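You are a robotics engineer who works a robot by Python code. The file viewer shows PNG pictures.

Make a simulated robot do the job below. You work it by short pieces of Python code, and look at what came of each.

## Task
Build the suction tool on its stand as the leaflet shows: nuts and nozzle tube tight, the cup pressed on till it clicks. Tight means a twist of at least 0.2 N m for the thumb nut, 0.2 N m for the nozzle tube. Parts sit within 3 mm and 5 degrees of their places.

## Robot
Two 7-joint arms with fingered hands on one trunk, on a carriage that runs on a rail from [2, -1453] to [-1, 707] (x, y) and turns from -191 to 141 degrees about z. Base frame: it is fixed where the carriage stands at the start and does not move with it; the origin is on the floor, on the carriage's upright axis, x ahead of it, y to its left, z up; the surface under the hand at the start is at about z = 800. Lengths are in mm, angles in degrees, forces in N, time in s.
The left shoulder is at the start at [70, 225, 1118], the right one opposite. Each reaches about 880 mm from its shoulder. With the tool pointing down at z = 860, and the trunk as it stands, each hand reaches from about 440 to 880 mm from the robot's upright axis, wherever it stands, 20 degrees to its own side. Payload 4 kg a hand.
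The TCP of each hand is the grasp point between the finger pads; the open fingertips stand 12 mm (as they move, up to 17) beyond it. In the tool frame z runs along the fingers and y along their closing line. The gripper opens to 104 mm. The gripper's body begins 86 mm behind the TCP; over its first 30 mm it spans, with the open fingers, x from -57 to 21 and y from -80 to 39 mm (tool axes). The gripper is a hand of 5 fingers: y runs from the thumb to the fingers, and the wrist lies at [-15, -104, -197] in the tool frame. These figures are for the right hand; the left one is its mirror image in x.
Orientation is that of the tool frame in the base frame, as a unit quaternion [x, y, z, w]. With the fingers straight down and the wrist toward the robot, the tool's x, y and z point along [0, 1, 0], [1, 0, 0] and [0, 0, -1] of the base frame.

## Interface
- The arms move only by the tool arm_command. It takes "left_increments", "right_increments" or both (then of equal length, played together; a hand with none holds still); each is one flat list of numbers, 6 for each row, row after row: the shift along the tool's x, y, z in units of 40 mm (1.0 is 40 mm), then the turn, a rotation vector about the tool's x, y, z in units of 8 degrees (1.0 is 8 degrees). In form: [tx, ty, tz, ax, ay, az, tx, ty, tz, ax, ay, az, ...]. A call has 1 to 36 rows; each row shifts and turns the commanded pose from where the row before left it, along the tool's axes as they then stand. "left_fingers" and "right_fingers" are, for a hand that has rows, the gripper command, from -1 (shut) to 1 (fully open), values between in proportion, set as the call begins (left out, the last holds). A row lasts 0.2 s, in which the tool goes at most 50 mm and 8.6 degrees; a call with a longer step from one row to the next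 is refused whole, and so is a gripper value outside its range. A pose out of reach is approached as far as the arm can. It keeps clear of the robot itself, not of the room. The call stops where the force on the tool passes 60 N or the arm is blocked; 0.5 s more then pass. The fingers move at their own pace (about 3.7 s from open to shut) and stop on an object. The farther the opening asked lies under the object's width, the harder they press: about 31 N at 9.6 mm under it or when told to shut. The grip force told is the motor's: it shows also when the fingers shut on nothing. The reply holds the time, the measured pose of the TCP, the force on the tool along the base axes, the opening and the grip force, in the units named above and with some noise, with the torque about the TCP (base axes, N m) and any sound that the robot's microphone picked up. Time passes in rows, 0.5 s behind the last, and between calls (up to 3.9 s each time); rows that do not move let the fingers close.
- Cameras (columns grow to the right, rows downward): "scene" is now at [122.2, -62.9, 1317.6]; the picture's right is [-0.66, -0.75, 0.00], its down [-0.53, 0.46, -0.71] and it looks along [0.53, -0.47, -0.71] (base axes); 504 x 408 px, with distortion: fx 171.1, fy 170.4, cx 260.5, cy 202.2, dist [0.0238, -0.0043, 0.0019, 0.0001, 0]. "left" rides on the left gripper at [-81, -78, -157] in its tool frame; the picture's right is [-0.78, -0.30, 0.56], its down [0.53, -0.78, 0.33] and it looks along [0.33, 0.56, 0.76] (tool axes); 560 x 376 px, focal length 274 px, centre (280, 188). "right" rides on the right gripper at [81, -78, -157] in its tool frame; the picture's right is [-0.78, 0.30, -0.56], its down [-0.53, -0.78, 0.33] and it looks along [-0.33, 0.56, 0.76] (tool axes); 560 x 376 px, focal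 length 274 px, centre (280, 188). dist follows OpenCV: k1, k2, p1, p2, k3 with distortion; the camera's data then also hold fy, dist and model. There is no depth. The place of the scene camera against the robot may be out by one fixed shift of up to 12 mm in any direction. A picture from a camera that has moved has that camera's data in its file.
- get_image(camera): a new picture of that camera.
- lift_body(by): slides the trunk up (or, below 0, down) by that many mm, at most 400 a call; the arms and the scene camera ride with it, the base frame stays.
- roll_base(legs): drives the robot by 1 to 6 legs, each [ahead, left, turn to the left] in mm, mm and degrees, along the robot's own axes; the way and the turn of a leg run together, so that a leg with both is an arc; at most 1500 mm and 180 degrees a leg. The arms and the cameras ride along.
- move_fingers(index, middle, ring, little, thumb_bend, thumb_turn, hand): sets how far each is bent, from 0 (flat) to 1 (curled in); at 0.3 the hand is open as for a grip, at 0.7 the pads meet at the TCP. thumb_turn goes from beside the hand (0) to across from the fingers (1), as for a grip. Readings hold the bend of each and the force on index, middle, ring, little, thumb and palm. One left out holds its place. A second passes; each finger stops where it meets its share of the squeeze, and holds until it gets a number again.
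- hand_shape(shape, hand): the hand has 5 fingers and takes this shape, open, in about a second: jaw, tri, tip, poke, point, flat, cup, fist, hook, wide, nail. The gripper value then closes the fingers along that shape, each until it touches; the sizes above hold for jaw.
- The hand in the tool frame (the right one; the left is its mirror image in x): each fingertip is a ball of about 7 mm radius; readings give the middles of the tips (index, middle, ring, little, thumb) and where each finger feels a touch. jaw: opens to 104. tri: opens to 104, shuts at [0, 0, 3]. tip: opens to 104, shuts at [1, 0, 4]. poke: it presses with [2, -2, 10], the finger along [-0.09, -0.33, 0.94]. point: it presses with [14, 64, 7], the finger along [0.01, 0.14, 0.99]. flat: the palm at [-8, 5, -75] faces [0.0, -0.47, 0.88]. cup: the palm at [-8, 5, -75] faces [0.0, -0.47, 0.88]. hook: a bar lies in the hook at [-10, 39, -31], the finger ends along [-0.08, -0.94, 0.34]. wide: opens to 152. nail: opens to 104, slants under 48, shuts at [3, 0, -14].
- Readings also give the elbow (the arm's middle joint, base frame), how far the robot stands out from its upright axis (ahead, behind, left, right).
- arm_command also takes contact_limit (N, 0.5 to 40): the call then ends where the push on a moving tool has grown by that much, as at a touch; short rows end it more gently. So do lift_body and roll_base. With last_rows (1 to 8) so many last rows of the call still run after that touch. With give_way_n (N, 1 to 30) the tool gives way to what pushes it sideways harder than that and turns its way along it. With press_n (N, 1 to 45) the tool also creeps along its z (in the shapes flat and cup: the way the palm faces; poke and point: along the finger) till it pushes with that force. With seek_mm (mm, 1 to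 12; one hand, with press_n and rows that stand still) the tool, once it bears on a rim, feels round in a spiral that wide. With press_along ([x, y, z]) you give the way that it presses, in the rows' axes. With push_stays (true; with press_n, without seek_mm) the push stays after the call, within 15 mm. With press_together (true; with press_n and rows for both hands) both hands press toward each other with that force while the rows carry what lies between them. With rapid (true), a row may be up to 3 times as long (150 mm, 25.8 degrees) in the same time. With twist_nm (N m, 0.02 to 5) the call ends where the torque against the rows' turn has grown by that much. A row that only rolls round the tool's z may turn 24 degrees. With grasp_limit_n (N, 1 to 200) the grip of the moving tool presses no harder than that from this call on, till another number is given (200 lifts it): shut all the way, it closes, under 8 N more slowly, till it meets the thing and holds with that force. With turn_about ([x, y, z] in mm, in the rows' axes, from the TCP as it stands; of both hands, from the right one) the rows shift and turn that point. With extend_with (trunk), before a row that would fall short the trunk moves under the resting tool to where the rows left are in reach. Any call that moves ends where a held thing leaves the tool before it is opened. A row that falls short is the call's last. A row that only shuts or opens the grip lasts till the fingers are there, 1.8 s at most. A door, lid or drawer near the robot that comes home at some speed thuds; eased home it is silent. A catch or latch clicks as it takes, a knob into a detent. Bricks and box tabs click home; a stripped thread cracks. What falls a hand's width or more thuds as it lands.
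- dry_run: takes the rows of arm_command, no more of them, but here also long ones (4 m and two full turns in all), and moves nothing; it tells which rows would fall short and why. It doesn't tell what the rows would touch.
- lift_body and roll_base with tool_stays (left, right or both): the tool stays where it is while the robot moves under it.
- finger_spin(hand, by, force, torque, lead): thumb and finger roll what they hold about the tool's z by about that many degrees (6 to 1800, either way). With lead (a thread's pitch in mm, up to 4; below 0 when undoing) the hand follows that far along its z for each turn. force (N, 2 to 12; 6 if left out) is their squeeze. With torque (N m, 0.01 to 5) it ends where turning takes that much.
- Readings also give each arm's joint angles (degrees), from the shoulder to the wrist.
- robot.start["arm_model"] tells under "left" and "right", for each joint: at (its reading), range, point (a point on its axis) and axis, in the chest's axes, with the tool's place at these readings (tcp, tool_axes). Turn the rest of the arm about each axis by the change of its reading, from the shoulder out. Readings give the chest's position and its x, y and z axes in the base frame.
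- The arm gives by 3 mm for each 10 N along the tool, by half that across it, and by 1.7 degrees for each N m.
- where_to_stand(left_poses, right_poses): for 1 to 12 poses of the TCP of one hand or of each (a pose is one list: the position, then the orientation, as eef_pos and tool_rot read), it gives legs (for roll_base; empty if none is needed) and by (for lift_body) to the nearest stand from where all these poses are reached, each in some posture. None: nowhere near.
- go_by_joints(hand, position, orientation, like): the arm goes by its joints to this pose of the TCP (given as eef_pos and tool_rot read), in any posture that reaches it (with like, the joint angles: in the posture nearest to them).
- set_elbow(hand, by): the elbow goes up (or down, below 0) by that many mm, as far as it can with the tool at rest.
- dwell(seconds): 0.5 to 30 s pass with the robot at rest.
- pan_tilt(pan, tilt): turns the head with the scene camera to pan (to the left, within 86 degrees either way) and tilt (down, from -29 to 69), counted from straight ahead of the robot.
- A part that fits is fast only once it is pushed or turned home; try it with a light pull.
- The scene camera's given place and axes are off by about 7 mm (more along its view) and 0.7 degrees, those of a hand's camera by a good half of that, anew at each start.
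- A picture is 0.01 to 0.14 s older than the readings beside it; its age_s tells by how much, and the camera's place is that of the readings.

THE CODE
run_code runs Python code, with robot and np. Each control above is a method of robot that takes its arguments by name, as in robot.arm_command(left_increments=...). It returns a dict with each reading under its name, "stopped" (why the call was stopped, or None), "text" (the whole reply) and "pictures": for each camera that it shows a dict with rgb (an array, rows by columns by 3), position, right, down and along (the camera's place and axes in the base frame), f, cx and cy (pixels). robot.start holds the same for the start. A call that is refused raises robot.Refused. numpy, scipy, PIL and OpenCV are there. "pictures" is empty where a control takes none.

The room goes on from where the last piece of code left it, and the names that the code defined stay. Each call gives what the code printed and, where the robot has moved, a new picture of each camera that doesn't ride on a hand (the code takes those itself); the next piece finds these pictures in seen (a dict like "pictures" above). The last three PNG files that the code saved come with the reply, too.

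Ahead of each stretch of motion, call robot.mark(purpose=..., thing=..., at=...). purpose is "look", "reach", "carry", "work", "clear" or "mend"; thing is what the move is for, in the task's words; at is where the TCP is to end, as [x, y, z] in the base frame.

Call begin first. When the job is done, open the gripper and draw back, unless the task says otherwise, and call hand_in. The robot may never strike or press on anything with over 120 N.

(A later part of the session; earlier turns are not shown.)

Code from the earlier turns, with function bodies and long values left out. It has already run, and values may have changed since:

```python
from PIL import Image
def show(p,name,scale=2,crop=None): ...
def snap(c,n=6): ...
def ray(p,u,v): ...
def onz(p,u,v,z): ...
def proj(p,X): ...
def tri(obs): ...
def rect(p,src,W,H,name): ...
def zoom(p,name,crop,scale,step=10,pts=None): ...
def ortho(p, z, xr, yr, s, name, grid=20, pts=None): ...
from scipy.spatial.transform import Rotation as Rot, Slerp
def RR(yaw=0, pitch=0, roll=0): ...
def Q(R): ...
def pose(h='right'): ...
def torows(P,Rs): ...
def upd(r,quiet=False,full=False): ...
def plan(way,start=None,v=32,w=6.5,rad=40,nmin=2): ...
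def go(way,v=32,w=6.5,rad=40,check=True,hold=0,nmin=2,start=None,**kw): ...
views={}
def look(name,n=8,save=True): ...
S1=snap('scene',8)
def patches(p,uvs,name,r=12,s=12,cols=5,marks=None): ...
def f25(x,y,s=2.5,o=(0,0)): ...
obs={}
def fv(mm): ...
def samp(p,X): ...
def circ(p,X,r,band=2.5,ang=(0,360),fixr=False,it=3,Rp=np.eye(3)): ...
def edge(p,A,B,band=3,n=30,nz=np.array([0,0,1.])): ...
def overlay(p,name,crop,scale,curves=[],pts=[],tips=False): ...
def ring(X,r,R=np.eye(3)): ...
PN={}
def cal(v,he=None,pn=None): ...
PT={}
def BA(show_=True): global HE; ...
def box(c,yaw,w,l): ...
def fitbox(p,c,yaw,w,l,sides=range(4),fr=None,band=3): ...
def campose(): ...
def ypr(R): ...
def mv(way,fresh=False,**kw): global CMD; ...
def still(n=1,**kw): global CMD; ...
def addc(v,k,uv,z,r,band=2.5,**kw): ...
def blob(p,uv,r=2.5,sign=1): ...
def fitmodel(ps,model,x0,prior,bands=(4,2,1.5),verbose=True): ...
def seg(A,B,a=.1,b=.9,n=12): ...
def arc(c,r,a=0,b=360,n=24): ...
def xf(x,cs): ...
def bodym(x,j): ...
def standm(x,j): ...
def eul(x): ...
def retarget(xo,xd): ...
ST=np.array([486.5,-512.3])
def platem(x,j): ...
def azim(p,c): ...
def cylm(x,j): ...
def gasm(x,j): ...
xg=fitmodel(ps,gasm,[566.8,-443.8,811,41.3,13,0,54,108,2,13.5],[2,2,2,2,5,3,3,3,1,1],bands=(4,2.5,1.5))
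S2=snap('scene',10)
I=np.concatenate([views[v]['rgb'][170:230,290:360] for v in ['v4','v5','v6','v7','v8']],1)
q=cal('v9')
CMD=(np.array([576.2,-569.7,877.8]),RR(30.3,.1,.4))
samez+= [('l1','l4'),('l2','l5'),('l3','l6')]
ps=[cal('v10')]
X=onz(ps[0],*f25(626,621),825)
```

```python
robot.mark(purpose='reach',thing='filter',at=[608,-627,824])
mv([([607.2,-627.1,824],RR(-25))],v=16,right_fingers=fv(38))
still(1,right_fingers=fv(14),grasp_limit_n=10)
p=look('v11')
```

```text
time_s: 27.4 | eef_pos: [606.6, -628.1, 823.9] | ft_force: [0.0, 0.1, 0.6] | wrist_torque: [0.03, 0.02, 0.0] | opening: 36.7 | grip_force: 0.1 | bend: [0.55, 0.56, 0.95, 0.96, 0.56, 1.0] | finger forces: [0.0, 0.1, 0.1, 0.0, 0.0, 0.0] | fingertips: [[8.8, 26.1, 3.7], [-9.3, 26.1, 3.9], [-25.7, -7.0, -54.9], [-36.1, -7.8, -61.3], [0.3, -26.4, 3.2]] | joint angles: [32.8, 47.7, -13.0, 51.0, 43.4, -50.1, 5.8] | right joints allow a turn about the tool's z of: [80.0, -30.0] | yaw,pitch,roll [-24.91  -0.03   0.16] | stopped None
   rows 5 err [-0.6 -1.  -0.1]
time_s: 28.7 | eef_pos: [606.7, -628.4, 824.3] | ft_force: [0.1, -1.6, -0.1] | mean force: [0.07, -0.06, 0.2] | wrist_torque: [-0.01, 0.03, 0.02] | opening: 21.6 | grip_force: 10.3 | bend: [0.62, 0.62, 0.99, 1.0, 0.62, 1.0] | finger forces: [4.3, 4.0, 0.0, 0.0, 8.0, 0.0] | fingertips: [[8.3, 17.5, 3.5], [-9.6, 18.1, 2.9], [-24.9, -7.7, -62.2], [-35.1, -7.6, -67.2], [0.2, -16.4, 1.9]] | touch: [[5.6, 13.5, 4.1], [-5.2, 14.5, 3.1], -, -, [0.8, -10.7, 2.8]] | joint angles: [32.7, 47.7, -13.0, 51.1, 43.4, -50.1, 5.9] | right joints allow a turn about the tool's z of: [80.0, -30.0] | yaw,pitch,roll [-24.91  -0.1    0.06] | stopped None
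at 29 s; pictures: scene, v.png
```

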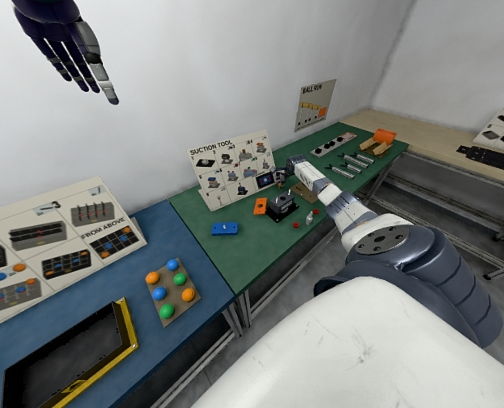

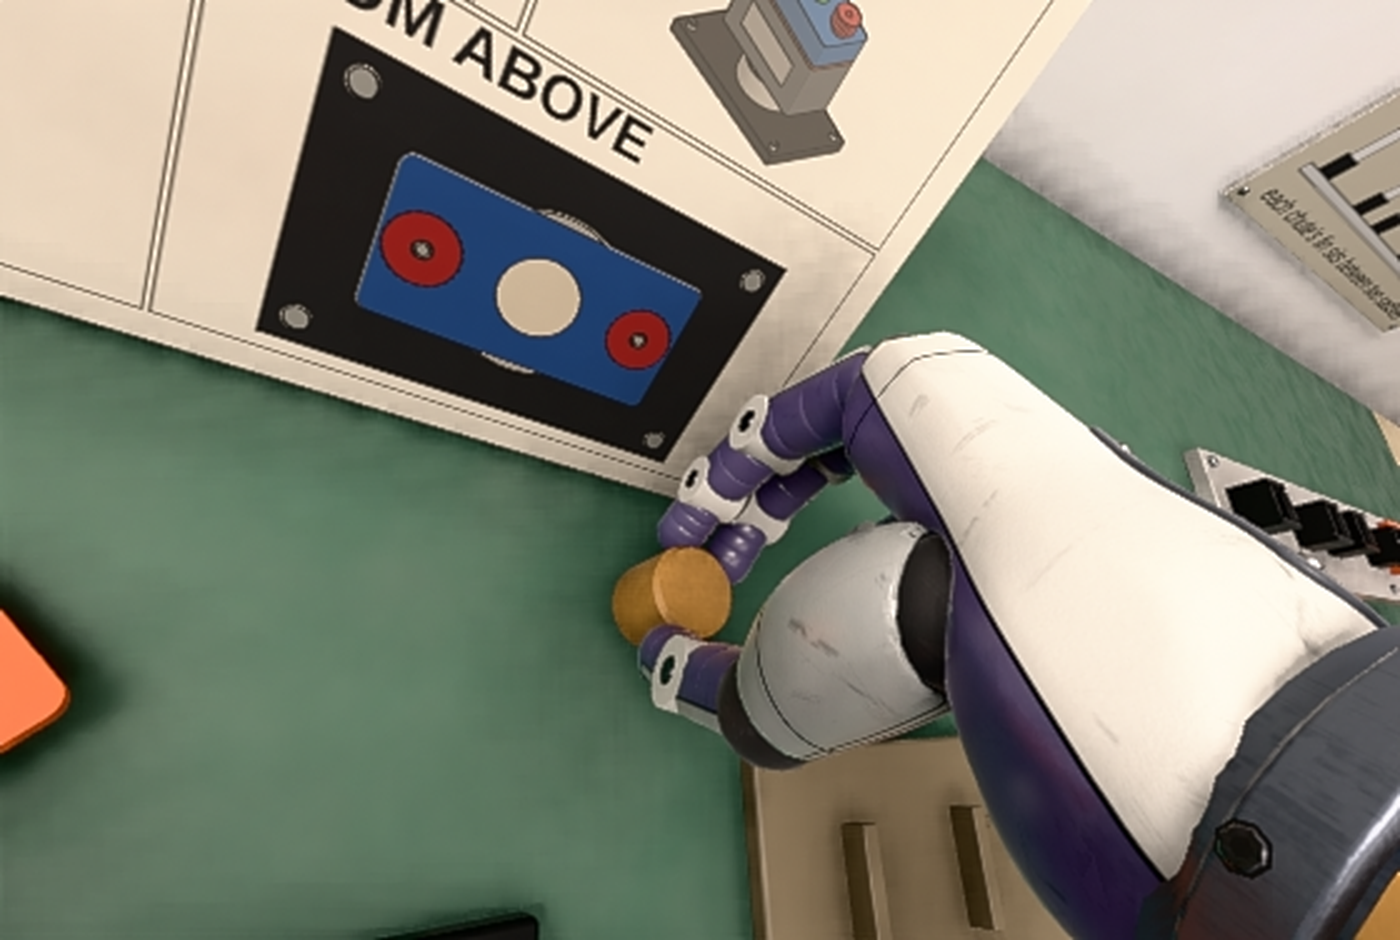

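```python
robot.mark(purpose='carry',thing='filter',at=[486,-512,890])
mv([([600,-622,900],RR(-22)),([545,-540,945],RR(-8)),([486,-512,942],RR(0)),([485.5,-512,911],RR(0))],v=28,rad=30)
p=look('v12')
```

```text
time_s: 31.5 | eef_pos: [486.0, -511.2, 911.1] | ft_force: [-0.9, 0.1, -0.8] | wrist_torque: [0.01, -0.02, -0.01] | opening: 21.6 | grip_force: 10.0 | bend: [0.62, 0.62, 1.0, 1.0, 0.62, 1.0] | finger forces: [4.3, 3.9, 0.0, 0.1, 8.0, 0.1] | fingertips: [[8.3, 17.5, 3.5], [-7.9, 18.7, 3.8], [-25.7, -4.4, -64.8], [-37.2, -4.4, -69.7], [0.2, -16.4, 1.9]] | touch: [[5.5, 13.8, 3.7], [-4.9, 13.9, 3.1], -, -, [1.1, -11.0, 3.1]] | joint angles: [-11.9, 65.9, 11.2, 100.6, 62.5, -55.8, 6.2] | right joints allow a turn about the tool's z of: [90.0, -170.0] | yaw,pitch,roll [ 0.   -0.   -0.32] | stopped None
   rows 12 err [0.5 0.8 0.1]
at 32 s; pictures: scene, v.png
```

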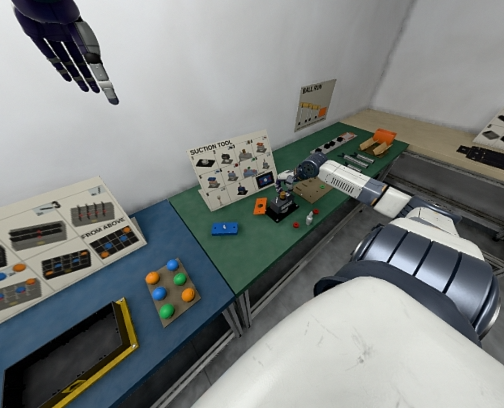

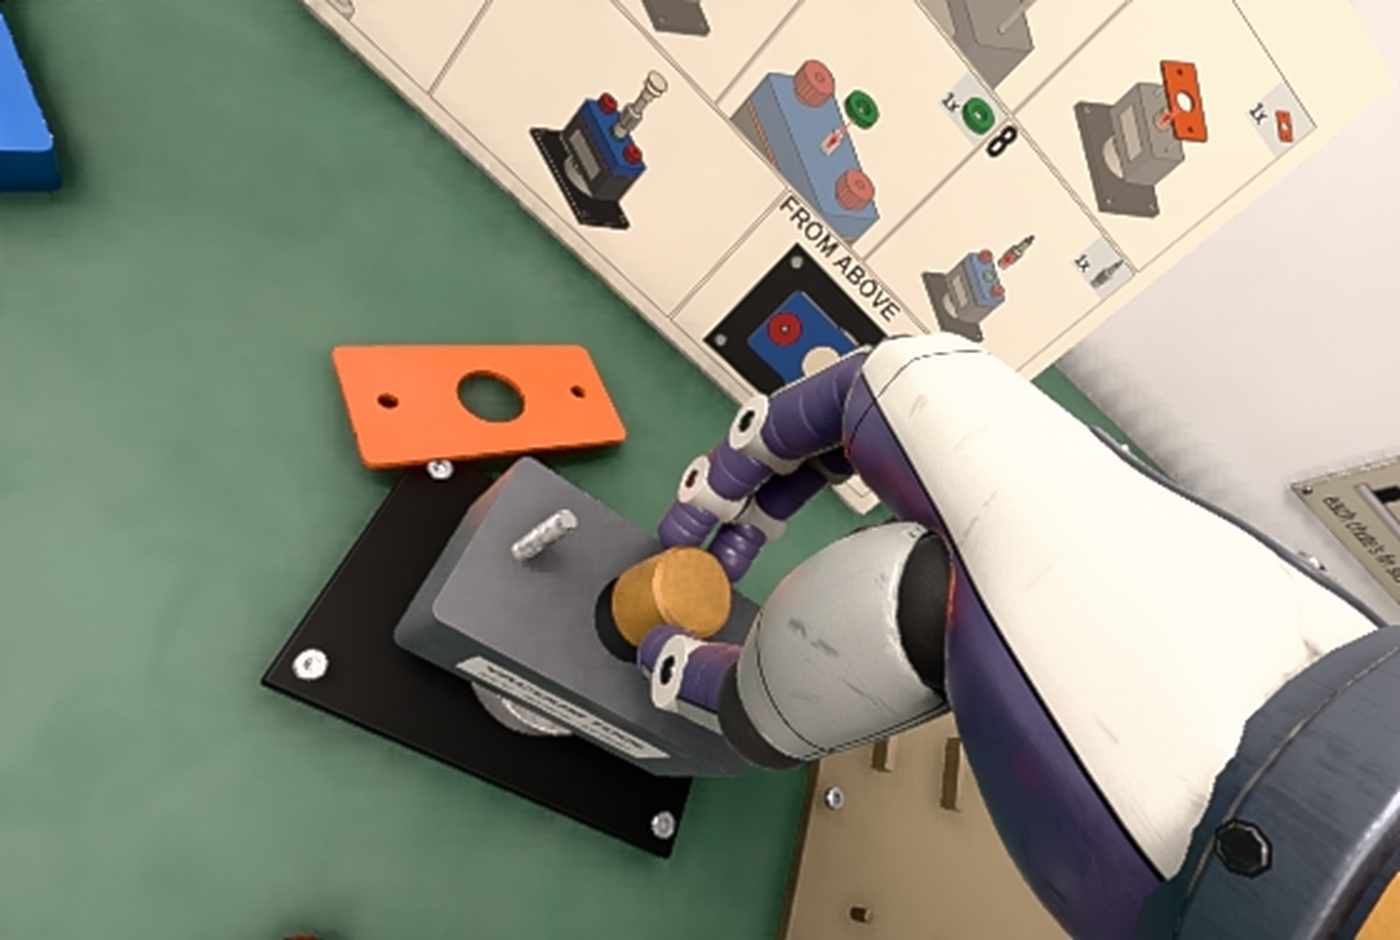

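```python
def bodym2(x,j):
    T=box([0,0,0],0,56,110);B=box([0,0,-48],0,56,110)
    return xf(x,[seg(T[0],T[1],.05,.45,8),seg(T[3],T[4]),seg(T[3],T[2],.08,.6),seg(B[3],B[4],.1,.8),seg(B[3],B[2],.05,.25,6),seg(B[3],B[2],.75,.95,6),arc([0,0,0],13.5,80,200,10)])
q=cal('v12');xb=fitmodel([q],bodym2,[*ST,877.3,-.6,0,0],[5,5,1,2,.2,.2])
ps=[q];zt=q['tcp'][2]+.5;X=onz(q,*f25(696,592),zt)
def cylh(x,j):
    a=azim(ps[j],x);return [arc(x[:3],x[4],a-290,a-90,20),arc([x[0],x[1],x[3]],x[4],a-80,a+50,14)]
xf_=fitmodel(ps,cylh,[*X,zt-23.3,12.9],[3,3,.3,.3,.3],bands=(2.5,1.5))
overlay(q,'a.png',(150,170,310,320),7,bodym2(xb,0)+cylh(xf_,0));print(q['tcp'],campose()[0])
```

```text
fit [ 486.97 -511.69  878.07   -0.84    0.06    0.06] sd [0.17 0.13 0.51 0.14 0.14 0.15] med 0.07 n 71
fit [ 488.56 -511.    911.58  888.32   12.91] sd [0.18 0.15 0.28 0.29 0.12] med 0.155 n 38
[ 486.  -511.2  911.1] [ 486.26116586 -513.1325954   911.52019192]
at 32 s; pictures: a.png
```

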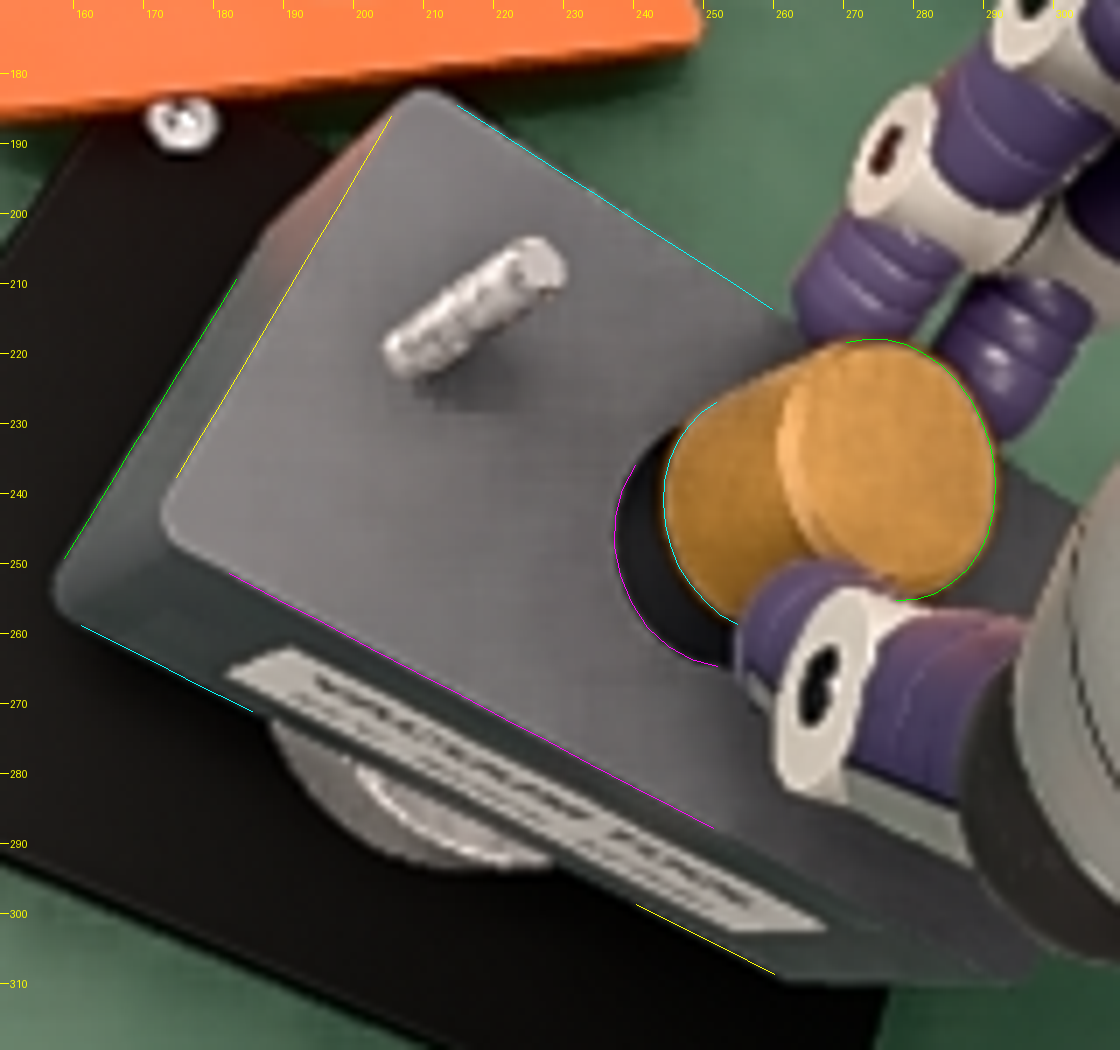

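```python
c=CMD
r=mv([(c[0]+[-1.5,-.7,-5],c[1]),(c[0]+[-1.5,-.7,-25],c[1])],v=3.5,rad=1,contact_limit=3)
p=look('v13')
```

```text
time_s: 34.0 | eef_pos: [483.6, -512.8, 889.9] | ft_force: [0.0, -0.6, 1.0] | wrist_torque: [-0.01, 0.01, -0.04] | opening: 22.7 | grip_force: 10.2 | bend: [0.62, 0.64, 1.0, 1.0, 0.62, 1.0] | finger forces: [4.7, 3.7, 0.0, 0.1, 8.3, 0.0] | fingertips: [[8.1, 17.0, 4.4], [-9.3, 17.1, 2.6], [-25.4, -4.4, -66.7], [-37.4, -5.3, -71.6], [1.0, -15.8, 1.6]] | touch: [[6.0, 12.9, 3.8], [-5.8, 12.5, 3.5], -, -, [0.5, -10.9, 2.4]] | joint angles: [-12.2, 64.2, 9.8, 99.3, 61.2, -53.8, 5.1] | right joints allow a turn about the tool's z of: [100.0, -170.0] | stopped in row 10 (right hand): the force on the tool changed by as much as was asked; the commanded pose now lies on the row's line, as far along as the tool got | yaw,pitch,roll [-0.   -0.08 -0.41] | stopped stopped in row 10 (right hand): the force on the tool changed by as much as was asked; the commanded pose now lies on the row's line, as far along as the tool got
   rows 10 err [-0.4 -0.1  3.9]
at 34 s; pictures: scene, v.png
```

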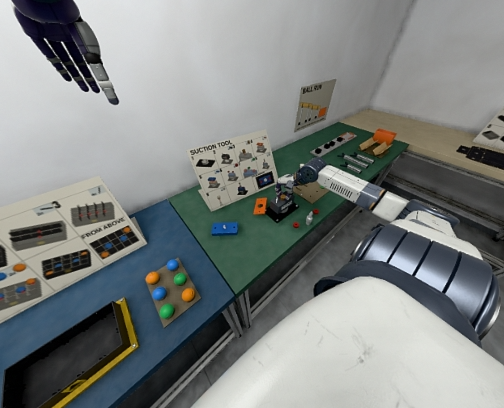

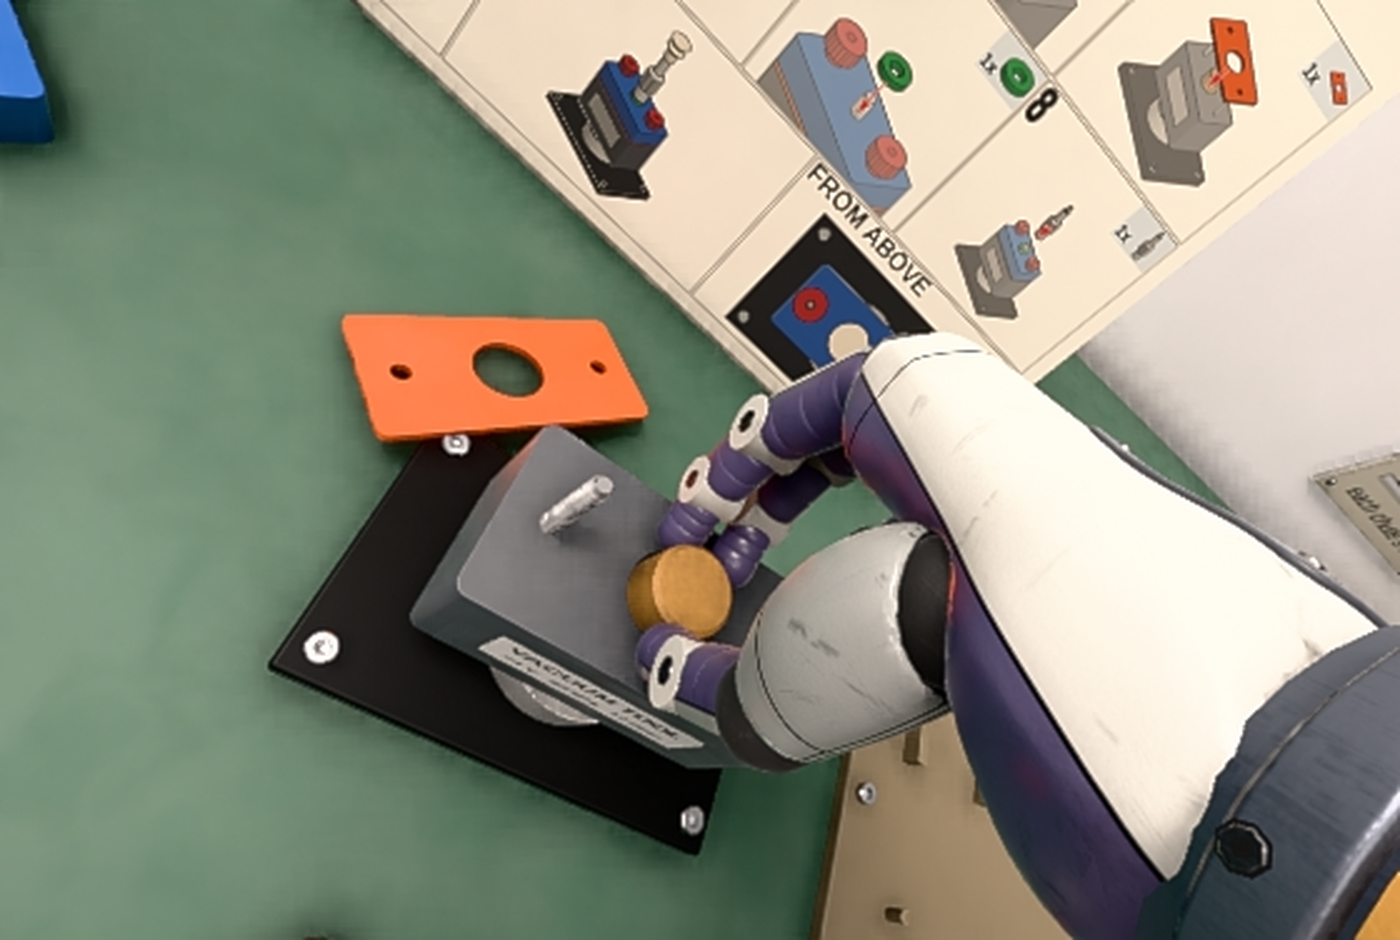

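```python
ps=[cal(v) for v in ['v0','v2','v3','v6']]
xg=fitmodel(ps,gasm,xg,[2,2,2,2,5,3,3,3,1,1],bands=(2.5,1.5))
robot.mark(purpose='clear',thing='filter',at=[484,-512,935])
still(1,right_fingers=fv(42))
Rg=eul([0,0,0,40.8,15,-.4]);Rgt=Rg@RR(-90)
Pg=xg[:3]+Rg@np.array([-5,0,-1.5+2.5]);print(Pg,ypr(Rgt))
robot.mark(purpose='reach',thing='gasket',at=[float(a) for a in Pg.round()])
mv([([484,-512,940],RR(0)),([560,-440,935],Rot.from_euler('z',10,degrees=True).as_matrix()@eul([0,0,0,40.8,11,0])@RR(-90)),(Pg+Rg@[0,0,55],Rgt)],v=28,rad=25,right_fingers=1)
upd(robot.hand_shape(shape='wide',hand='right'))
p=look('v14')
```

```text
fit [ 567.86 -443.44  810.52   41.05   15.49   -0.47   56.94  110.23   -0.2    13.94] sd [0.17 0.12 0.19 0.24 0.34 0.26 0.33 0.43 0.3  0.1 ] med 0.14 n 305
time_s: 35.5 | eef_pos: [483.3, -512.5, 889.9] | ft_force: [0.4, -1.2, 0.8] | mean force: [-0.01, -0.06, 0.93] | wrist_torque: [0.0, -0.03, 0.0] | opening: 43.4 | grip_force: 0.1 | bend: [0.53, 0.54, 0.95, 0.97, 0.52, 1.0] | finger forces: [0.3, 0.6, 0.0, 0.0, 0.1, 0.0] | fingertips: [[8.4, 28.9, 4.0], [-8.4, 27.6, 3.7], [-25.7, -6.8, -56.0], [-37.1, -7.1, -63.5], [-0.5, -28.9, 3.6]] | touch: [[12.9, 30.0, 11.9], [-13.2, 27.2, 11.9], -, -, -] | joint angles: [-12.3, 64.2, 9.9, 99.4, 61.0, -53.8, 5.3] | right joints allow a turn about the tool's z of: [100.0, -170.0] | yaw,pitch,roll [ 0.    0.08 -0.41] | stopped None
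[ 564.39836508 -446.42411331  812.77577971] [-49.1    0.39 -15.  ]
time_s: 38.6 | eef_pos: [575.8, -437.1, 866.8] | ft_force: [0.3, -0.4, 0.0] | wrist_torque: [0.0, 0.01, 0.0] | opening: 102.7 | grip_force: 0.0 | bend: [0.31, 0.3, 0.95, 0.96, 0.3, 0.97] | finger forces: [0.1, 0.0, 0.0, 0.1, 0.0, 0.0] | fingertips: [[8.7, 57.0, 2.9], [-7.0, 60.1, 2.8], [-25.1, -6.9, -55.2], [-35.9, -8.1, -61.9], [-0.6, -59.9, 1.8]] | joint angles: [32.8, 38.6, -29.0, 86.3, 7.4, -96.5, 58.3] | right joints allow a turn about the tool's z of: [90.0, -140.0] | yaw,pitch,roll [-49.13   0.1  -14.88] | stopped None
   rows 13 err [ 0.9 -0.3  0.9]
time_s: 39.5 | eef_pos: [575.4, -437.2, 866.6] | ft_force: [0.1, 0.1, -0.2] | wrist_torque: [0.0, 0.0, 0.01] | opening: 149.6 | grip_force: 0.0 | bend: [0.14, 0.17, 0.17, 0.11, 0.0, 1.0] | finger forces: [0.0, 0.1, 0.0, 0.0, 0.0, 0.0] | fingertips: [[5.9, 81.8, -13.2], [-10.4, 81.6, -10.3], [-29.4, 78.2, -14.7], [-46.1, 71.5, -30.6], [-1.2, -82.5, -14.8]] | joint angles: [32.7, 38.7, -29.0, 86.3, 7.4, -96.4, 58.3] | yaw,pitch,roll [-49.13   0.1  -14.88] | stopped None
at 40 s; pictures: scene, v.png
```

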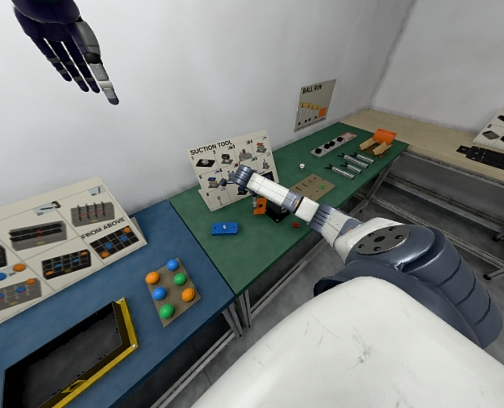

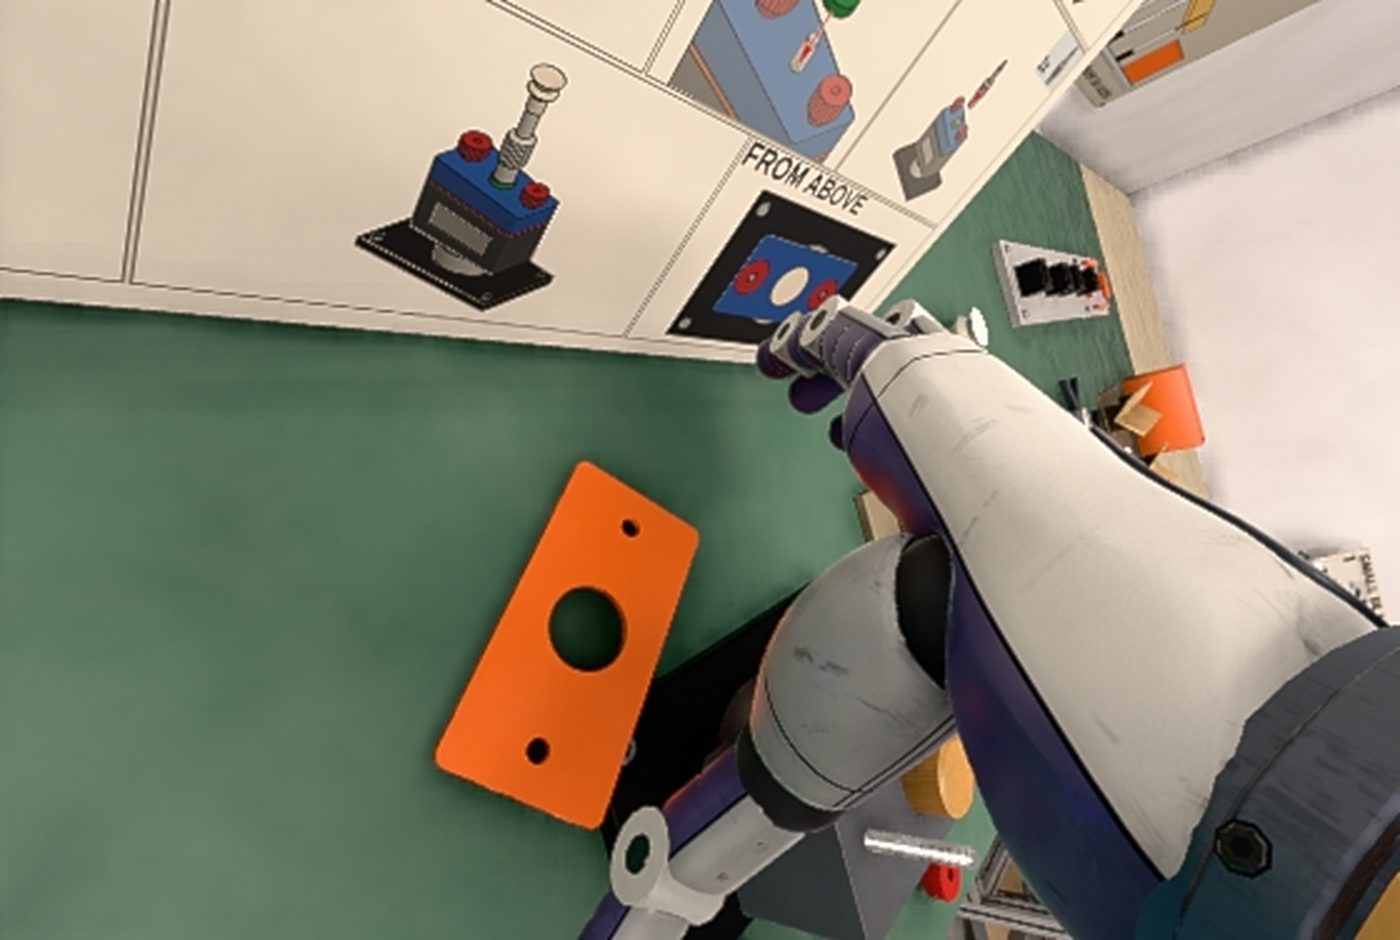

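```python
obs['v14']=dict(gh1=f25(538.5,750.5),gh2=f25(630.5,527.5))
for k,uv in dict(l1=(763,209),l2=(684,324),l4=(881,245),l3=(752,276.5)).items(): obs['v14'][k]=blob(views['v14'],f25(*uv),1.7 if k=='l3' else 3.5)
BA(False);print(PN['v14'],PT['gh1'],PT['gh2'])
def gas2(x,j):
    T=box([0,0,0],0,56,110);B=box([0,0,-3],0,56,110)
    return xf(x,[seg(B[0],B[1]),seg(T[1],T[2]),seg(T[2],T[3]),seg(B[3],B[4]),arc([0,0,0],14,0,120,12),arc([0,41,0],3.5,0,120,8),arc([0,-41,0],3.5,0,120,8)])
q=cal('v14');x14=fitmodel([q],gas2,xg[:6],[2,2,1,2,2,1],bands=(3,1.5))
overlay(q,'a.png',(160,170,300,340),7,gas2(x14,0))
def fw(mm): return float(np.clip(mm/76-1,-1,1))
mv([(Pg+Rg@[0,0,12],Rgt)],v=16,right_fingers=fw(120))
p=look('v15')
```

```text
HE [-1.11  2.48  1.75 -0.01  0.16  0.13] [0.53 0.59 1.03 0.09 0.09 0.08] cost 130.2
[-0.17172436  0.02842419 -0.39977959  0.17002921  0.02717128 -0.08876813] [ 540.75128544 -412.97635379  810.23877517] [ 594.77113531 -474.14408294  810.30833476]
fit [ 567.06 -444.58  808.93   41.68   15.32   -0.92] sd [0.21 0.36 0.57 0.23 0.7  0.47] med 0.205 n 82
time_s: 41.1 | eef_pos: [566.6, -445.1, 824.5] | ft_force: [0.0, -0.5, -0.1] | wrist_torque: [0.0, 0.0, -0.01] | opening: 121.6 | grip_force: 0.1 | bend: [0.27, 0.26, 0.25, 0.2, 0.03, 0.98] | finger forces: [0.0, 0.0, 0.0, 0.0, 0.1, 0.1] | fingertips: [[5.7, 66.6, -2.0], [-11.0, 66.9, -0.6], [-26.9, 67.8, -4.7], [-42.8, 64.7, -24.9], [-1.0, -67.5, -2.2]] | joint angles: [29.3, 38.9, -30.3, 83.5, 6.7, -90.9, 61.1] | right joints allow a turn about the tool's z of: [90.0, -140.0] | yaw,pitch,roll [-49.14   0.06 -14.99] | stopped None
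   rows 5 err [-0.1 -0.8  0.1]
at 41 s; pictures: scene, a.png, v.png
```

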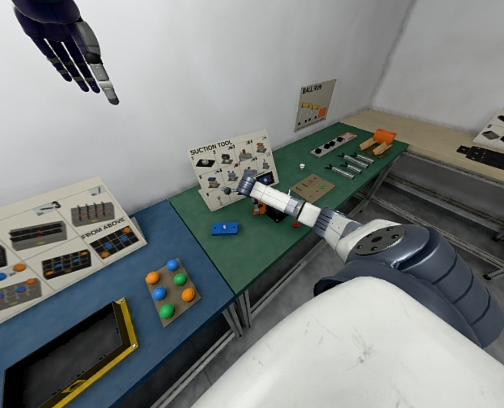

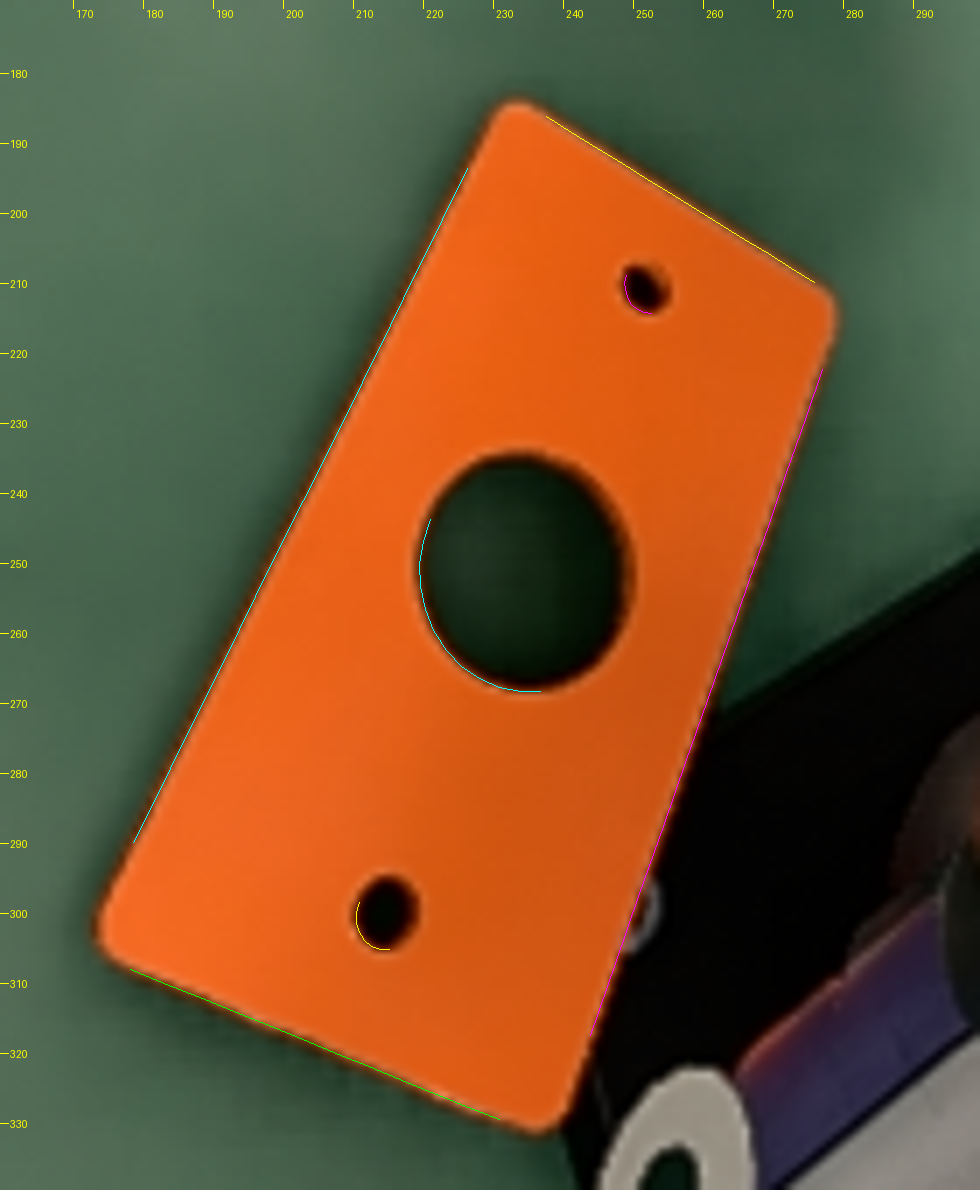

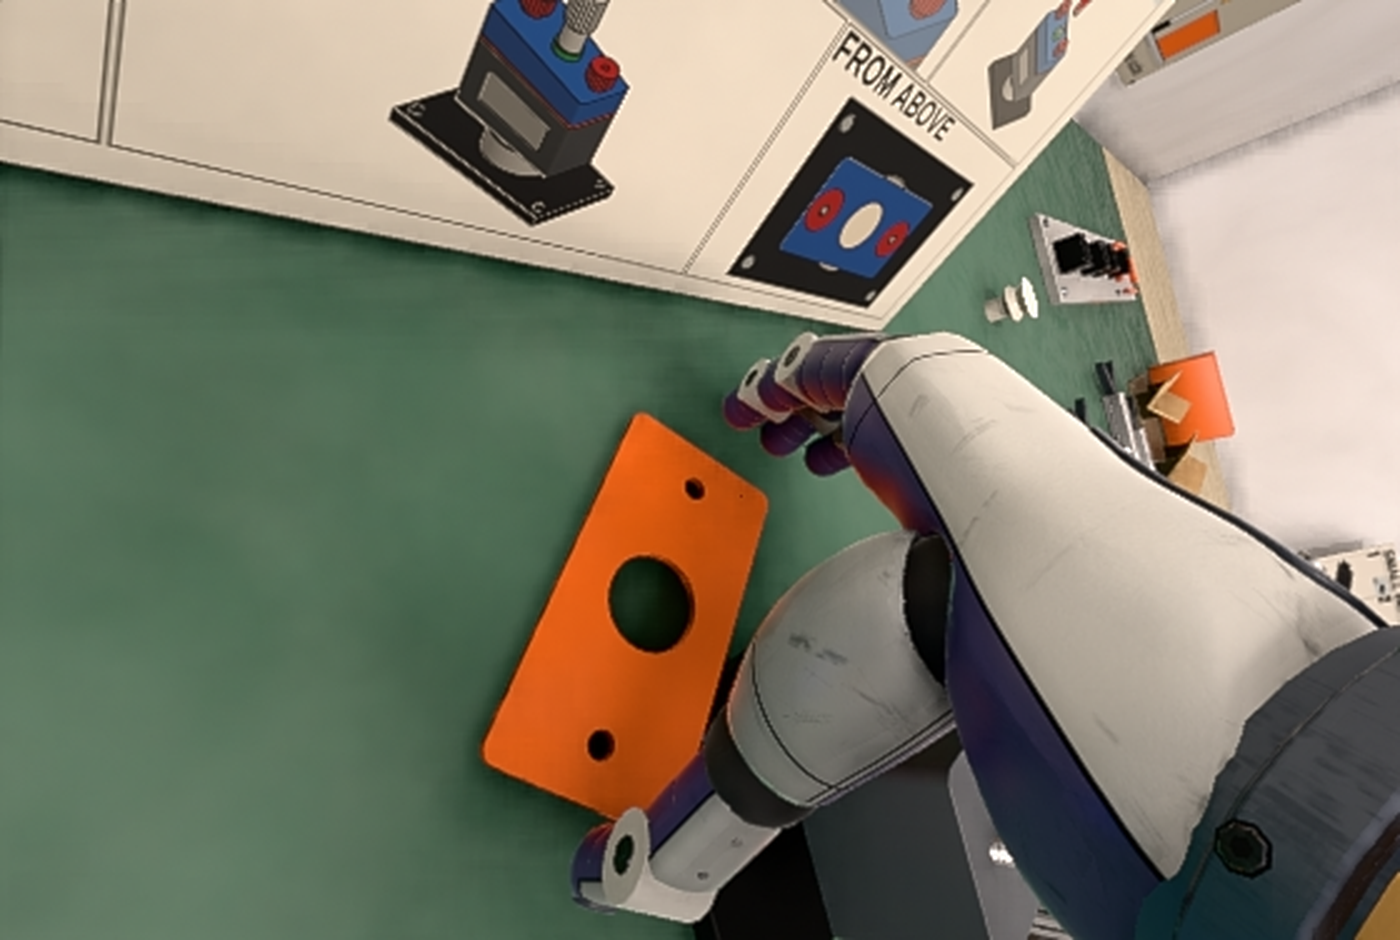

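```python
q=cal('v14');print({k:(proj(q,PT[k])[0]-obs['v14'][k]).round(1) for k in obs['v14']})
obs['v14']['l4']=f25(881,245);obs['v14']['l1']=blob(views['v14'],f25(763,209),2.5);obs['v14']['l2']=blob(views['v14'],f25(684,324),2.5)
obs['v15']=dict(gh1=f25(601,745),gh2=f25(695,489),l1=f25(846.5,123.5),l2=f25(748,261.5),l3=f25(824.5,210),l4=f25(957,184.5),l5=f25(871,296),l6=f25(892,239))
BA(False);print(PN['v14'],PN['v15'],PT['gh1'],PT['gh2'])
q=cal('v15');x15=fitmodel([q],gas2,xg[:6],[2,2,1,2,2,1],bands=(3,1.5));print(q['tcp'],CMD[0])
gc=(PT['gh1']+PT['gh2'])/2
Pg=gc+Rg@np.array([-8,0,.4]);print(Pg)
mv([(Pg,Rgt)],v=6,contact_limit=3)
still(1,right_fingers=fw(98),grasp_limit_n=7)
p=look('v16')
```

```text
{'gh1': array([-0.2,  0.1]), 'gh2': array([ 0.2, -0. ]), 'l1': array([ 0. , -0.2]), 'l2': array([ 0.2, -0. ]), 'l4': array([-2.2,  7.5]), 'l3': array([ 0.2, -0.3])}
HE [-0.63  2.23  0.8   0.02  0.1   0.13] [0.52 0.56 1.01 0.08 0.09 0.08] cost 101.2
[-0.68487147 -0.09922038 -0.18331049  0.06264853  0.03398335 -0.10894506] [ 0.69583951  0.36647528 -0.50048522  0.09700328 -0.01444132 -0.02116798] [ 540.31492782 -412.76165641  811.22331089] [ 594.29505005 -473.91603579  811.38037942]
fit [ 566.28 -445.23  809.24   41.79   15.42   -1.45] sd [0.2  0.35 0.48 0.25 0.55 0.43] med 0.23 n 81
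[ 567.29583951 -444.73352472  823.99951478] [ 566.69466424 -444.33133305  824.36660716]
[ 561.53192365 -448.31833345  813.75875843]
time_s: 42.4 | eef_pos: [560.9, -449.2, 815.0] | ft_force: [-0.4, -0.1, 0.7] | wrist_torque: [0.0, 0.01, 0.02] | opening: 119.6 | grip_force: 0.0 | bend: [0.26, 0.26, 0.25, 0.2, 0.05, 0.98] | finger forces: [0.0, 0.1, 0.0, 0.1, 0.0, 0.0] | fingertips: [[5.7, 66.6, -2.0], [-11.0, 66.9, -0.6], [-26.9, 67.8, -4.7], [-42.8, 64.7, -24.9], [0.2, -67.7, -3.0]] | joint angles: [27.9, 39.3, -30.0, 83.3, 6.6, -89.4, 61.6] | right joints allow a turn about the tool's z of: [90.0, -140.0] | yaw,pitch,roll [-49.13   0.1  -14.88] | stopped None
   rows 4 err [-0.6 -0.9  1.2]
time_s: 43.6 | eef_pos: [562.1, -450.2, 816.0] | ft_force: [2.2, -0.2, 4.2] | mean force: [-0.11, 0.11, 0.37] | wrist_torque: [0.01, 0.0, -0.03] | opening: 109.0 | grip_force: 7.0 | bend: [0.29, 0.28, 0.33, 0.33, 0.36, 0.97] | finger forces: [4.4, 1.8, 0.0, 0.0, 5.6, 0.0] | fingertips: [[6.2, 60.7, 0.5], [-11.3, 61.6, 1.0], [-26.4, 56.0, 0.0], [-43.2, 54.9, -17.9], [-0.8, -57.8, 2.8]] | touch: [[5.8, 57.6, 5.2], [-11.0, 58.6, 5.8], -, -, [-0.3, -52.1, 2.4]] | joint angles: [28.0, 39.3, -30.0, 83.3, 6.5, -89.5, 61.6] | right joints allow a turn about the tool's z of: [90.0, -140.0] | yaw,pitch,roll [-49.16   0.18 -14.65] | stopped None
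at 44 s; pictures: scene, v.png
```

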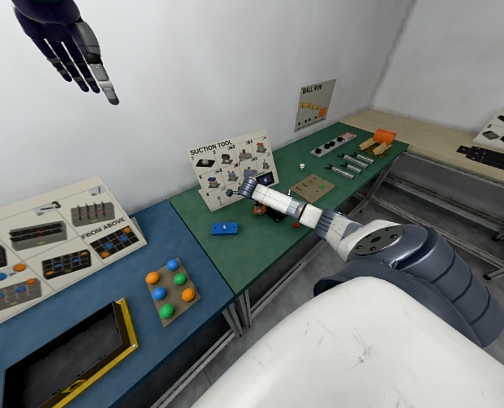

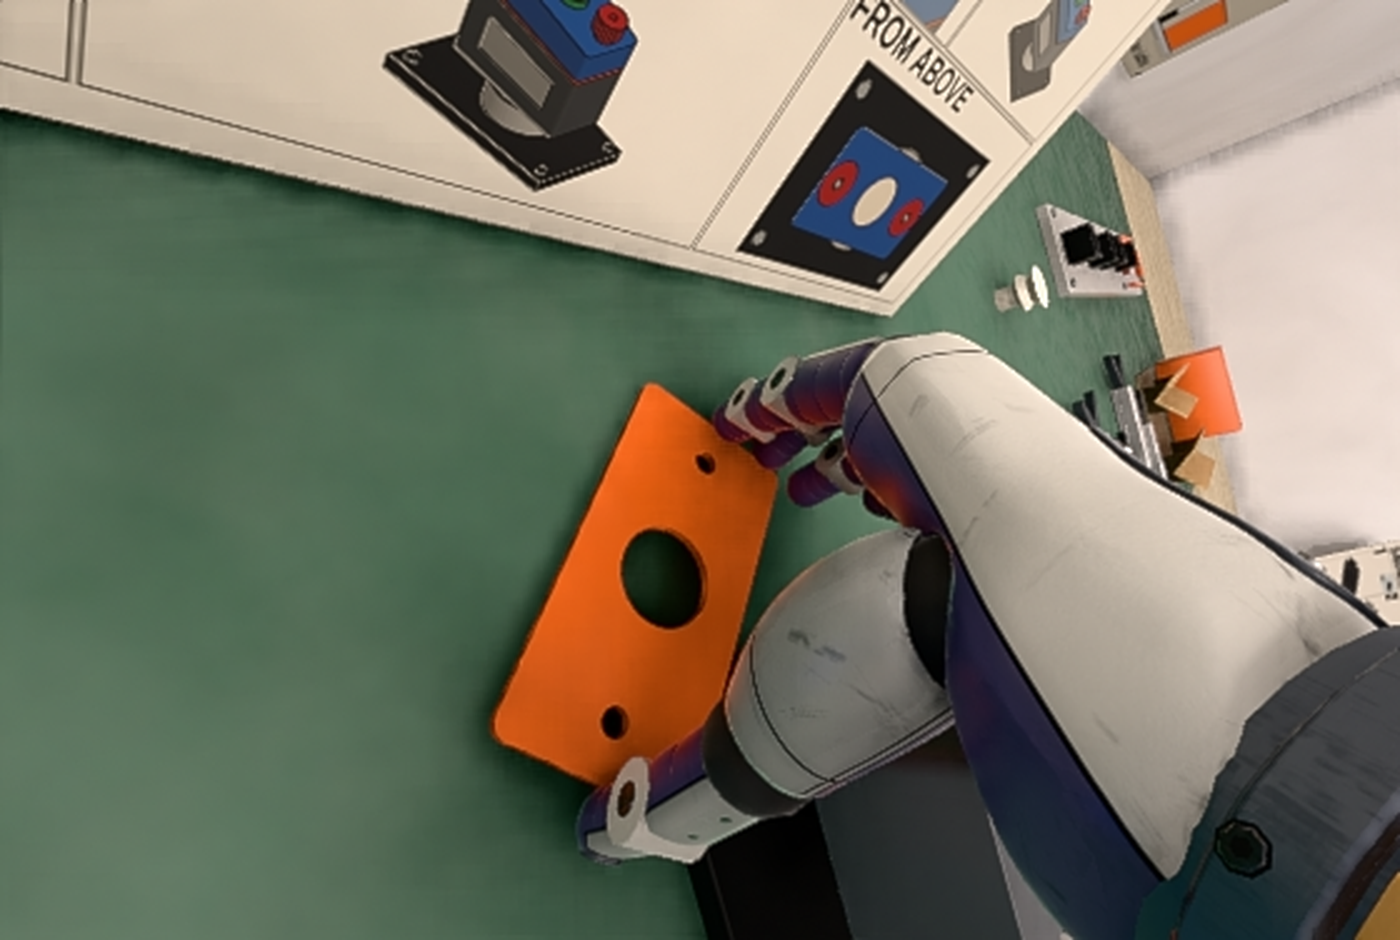

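```python
q=cal('v16');x16=fitmodel([q],gas2,x15,[2,2,1,2,2,1],bands=(3,1.5))
robot.mark(purpose='mend',thing='gasket',at=[562,-449,812])
still(1,right_fingers=fw(119))
Rgt2=Rg@RR(-89.5,-1.7)
mv([(Pg+[.5,-.5,-1.7],Rgt2)],v=6,contact_limit=3)
still(1,right_fingers=fw(98),grasp_limit_n=7)
p=look('v17',save=False);q=cal('v17');x17=fitmodel([q],gas2,x15,[2,2,1,2,2,1],bands=(3,1.5))
```

```text
fit [ 566.85 -443.7   812.28   42.33   13.77   -1.93] sd [0.28 0.45 0.65 0.25 1.07 0.49] med 0.29 n 52
time_s: 45.4 | eef_pos: [561.7, -448.0, 816.5] | ft_force: [-0.3, 0.8, -0.1] | mean force: [-0.64, 0.18, 0.95] | wrist_torque: [-0.01, 0.04, -0.03] | opening: 120.0 | grip_force: 0.1 | bend: [0.26, 0.26, 0.25, 0.24, 0.05, 0.98] | finger forces: [0.0, 0.0, 0.0, 0.0, 0.0, 0.0] | fingertips: [[6.2, 66.7, -2.5], [-10.7, 66.4, 0.2], [-27.1, 66.7, -4.1], [-43.3, 62.2, -21.1], [-0.1, -67.3, -3.0]] | joint angles: [28.1, 39.3, -30.0, 83.5, 6.6, -89.7, 61.5] | right joints allow a turn about the tool's z of: [90.0, -140.0] | yaw,pitch,roll [-49.14   0.03 -14.73] | stopped None
time_s: 46.3 | eef_pos: [561.9, -448.5, 812.6] | ft_force: [-0.1, -0.2, -0.4] | wrist_torque: [0.02, 0.0, 0.03] | opening: 119.7 | grip_force: 0.0 | bend: [0.26, 0.26, 0.25, 0.23, 0.06, 0.98] | finger forces: [0.1, 0.0, 0.0, 0.1, 0.0, 0.0] | fingertips: [[6.2, 66.7, -2.5], [-10.7, 66.4, 0.2], [-27.1, 66.7, -4.1], [-43.9, 62.1, -22.6], [-0.1, -67.3, -3.0]] | joint angles: [28.6, 39.0, -29.7, 82.1, 8.0, -89.6, 60.2] | right joints allow a turn about the tool's z of: [80.0, -130.0] | yaw,pitch,roll [-49.09  -1.56 -15.01] | stopped None
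   rows 3 err [-0.1  0.3  0.5]
time_s: 47.8 | eef_pos: [562.7, -449.9, 814.1] | ft_force: [1.3, -1.7, 3.9] | mean force: [0.93, -0.74, 1.61] | wrist_torque: [-0.19, -0.17, 0.02] | opening: 96.9 | grip_force: 0.1 | bend: [0.31, 0.31, 0.32, 0.35, 0.36, 0.97] | finger forces: [3.3, 1.0, 0.0, 0.0, 0.0, 0.1] | fingertips: [[5.7, 59.2, 1.5], [-10.7, 57.0, 3.8], [-26.8, 57.5, -0.4], [-43.4, 54.4, -16.9], [0.0, -56.7, 2.3]] | touch: [[7.1, 58.7, 6.8], [-7.2, 60.4, 11.4], -, -, -] | joint angles: [28.6, 39.1, -29.7, 82.3, 7.6, -89.6, 60.4] | right joints allow a turn about the tool's z of: [80.0, -130.0] | yaw,pitch,roll [-49.04  -1.16 -14.91] | stopped None
fit [ 566.12 -444.84  809.15   42.81   15.4     0.31] sd [0.4  0.43 0.69 0.55 0.93 0.75] med 0.29 n 37
at 48 s; pictures: scene
```

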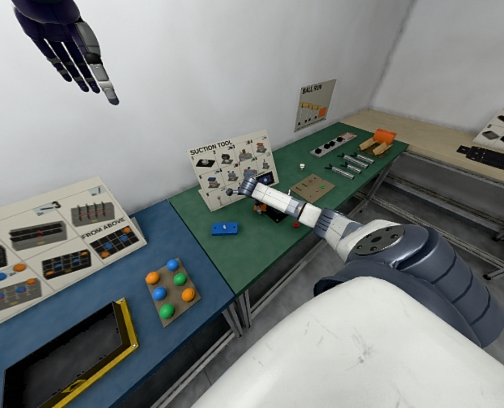

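```python
overlay(cal('v17'),'a.png',(170,130,350,360),5,gas2(x15,0),tips=True)
overlay(cal('v16'),'b.png',(170,130,350,360),5,gas2(x15,0),tips=True)
overlay(cal('v15'),'c.png',(170,130,350,376),5,gas2(x15,0),tips=True)
```

```text
at 48 s; pictures: a.png, b.png, c.png
```

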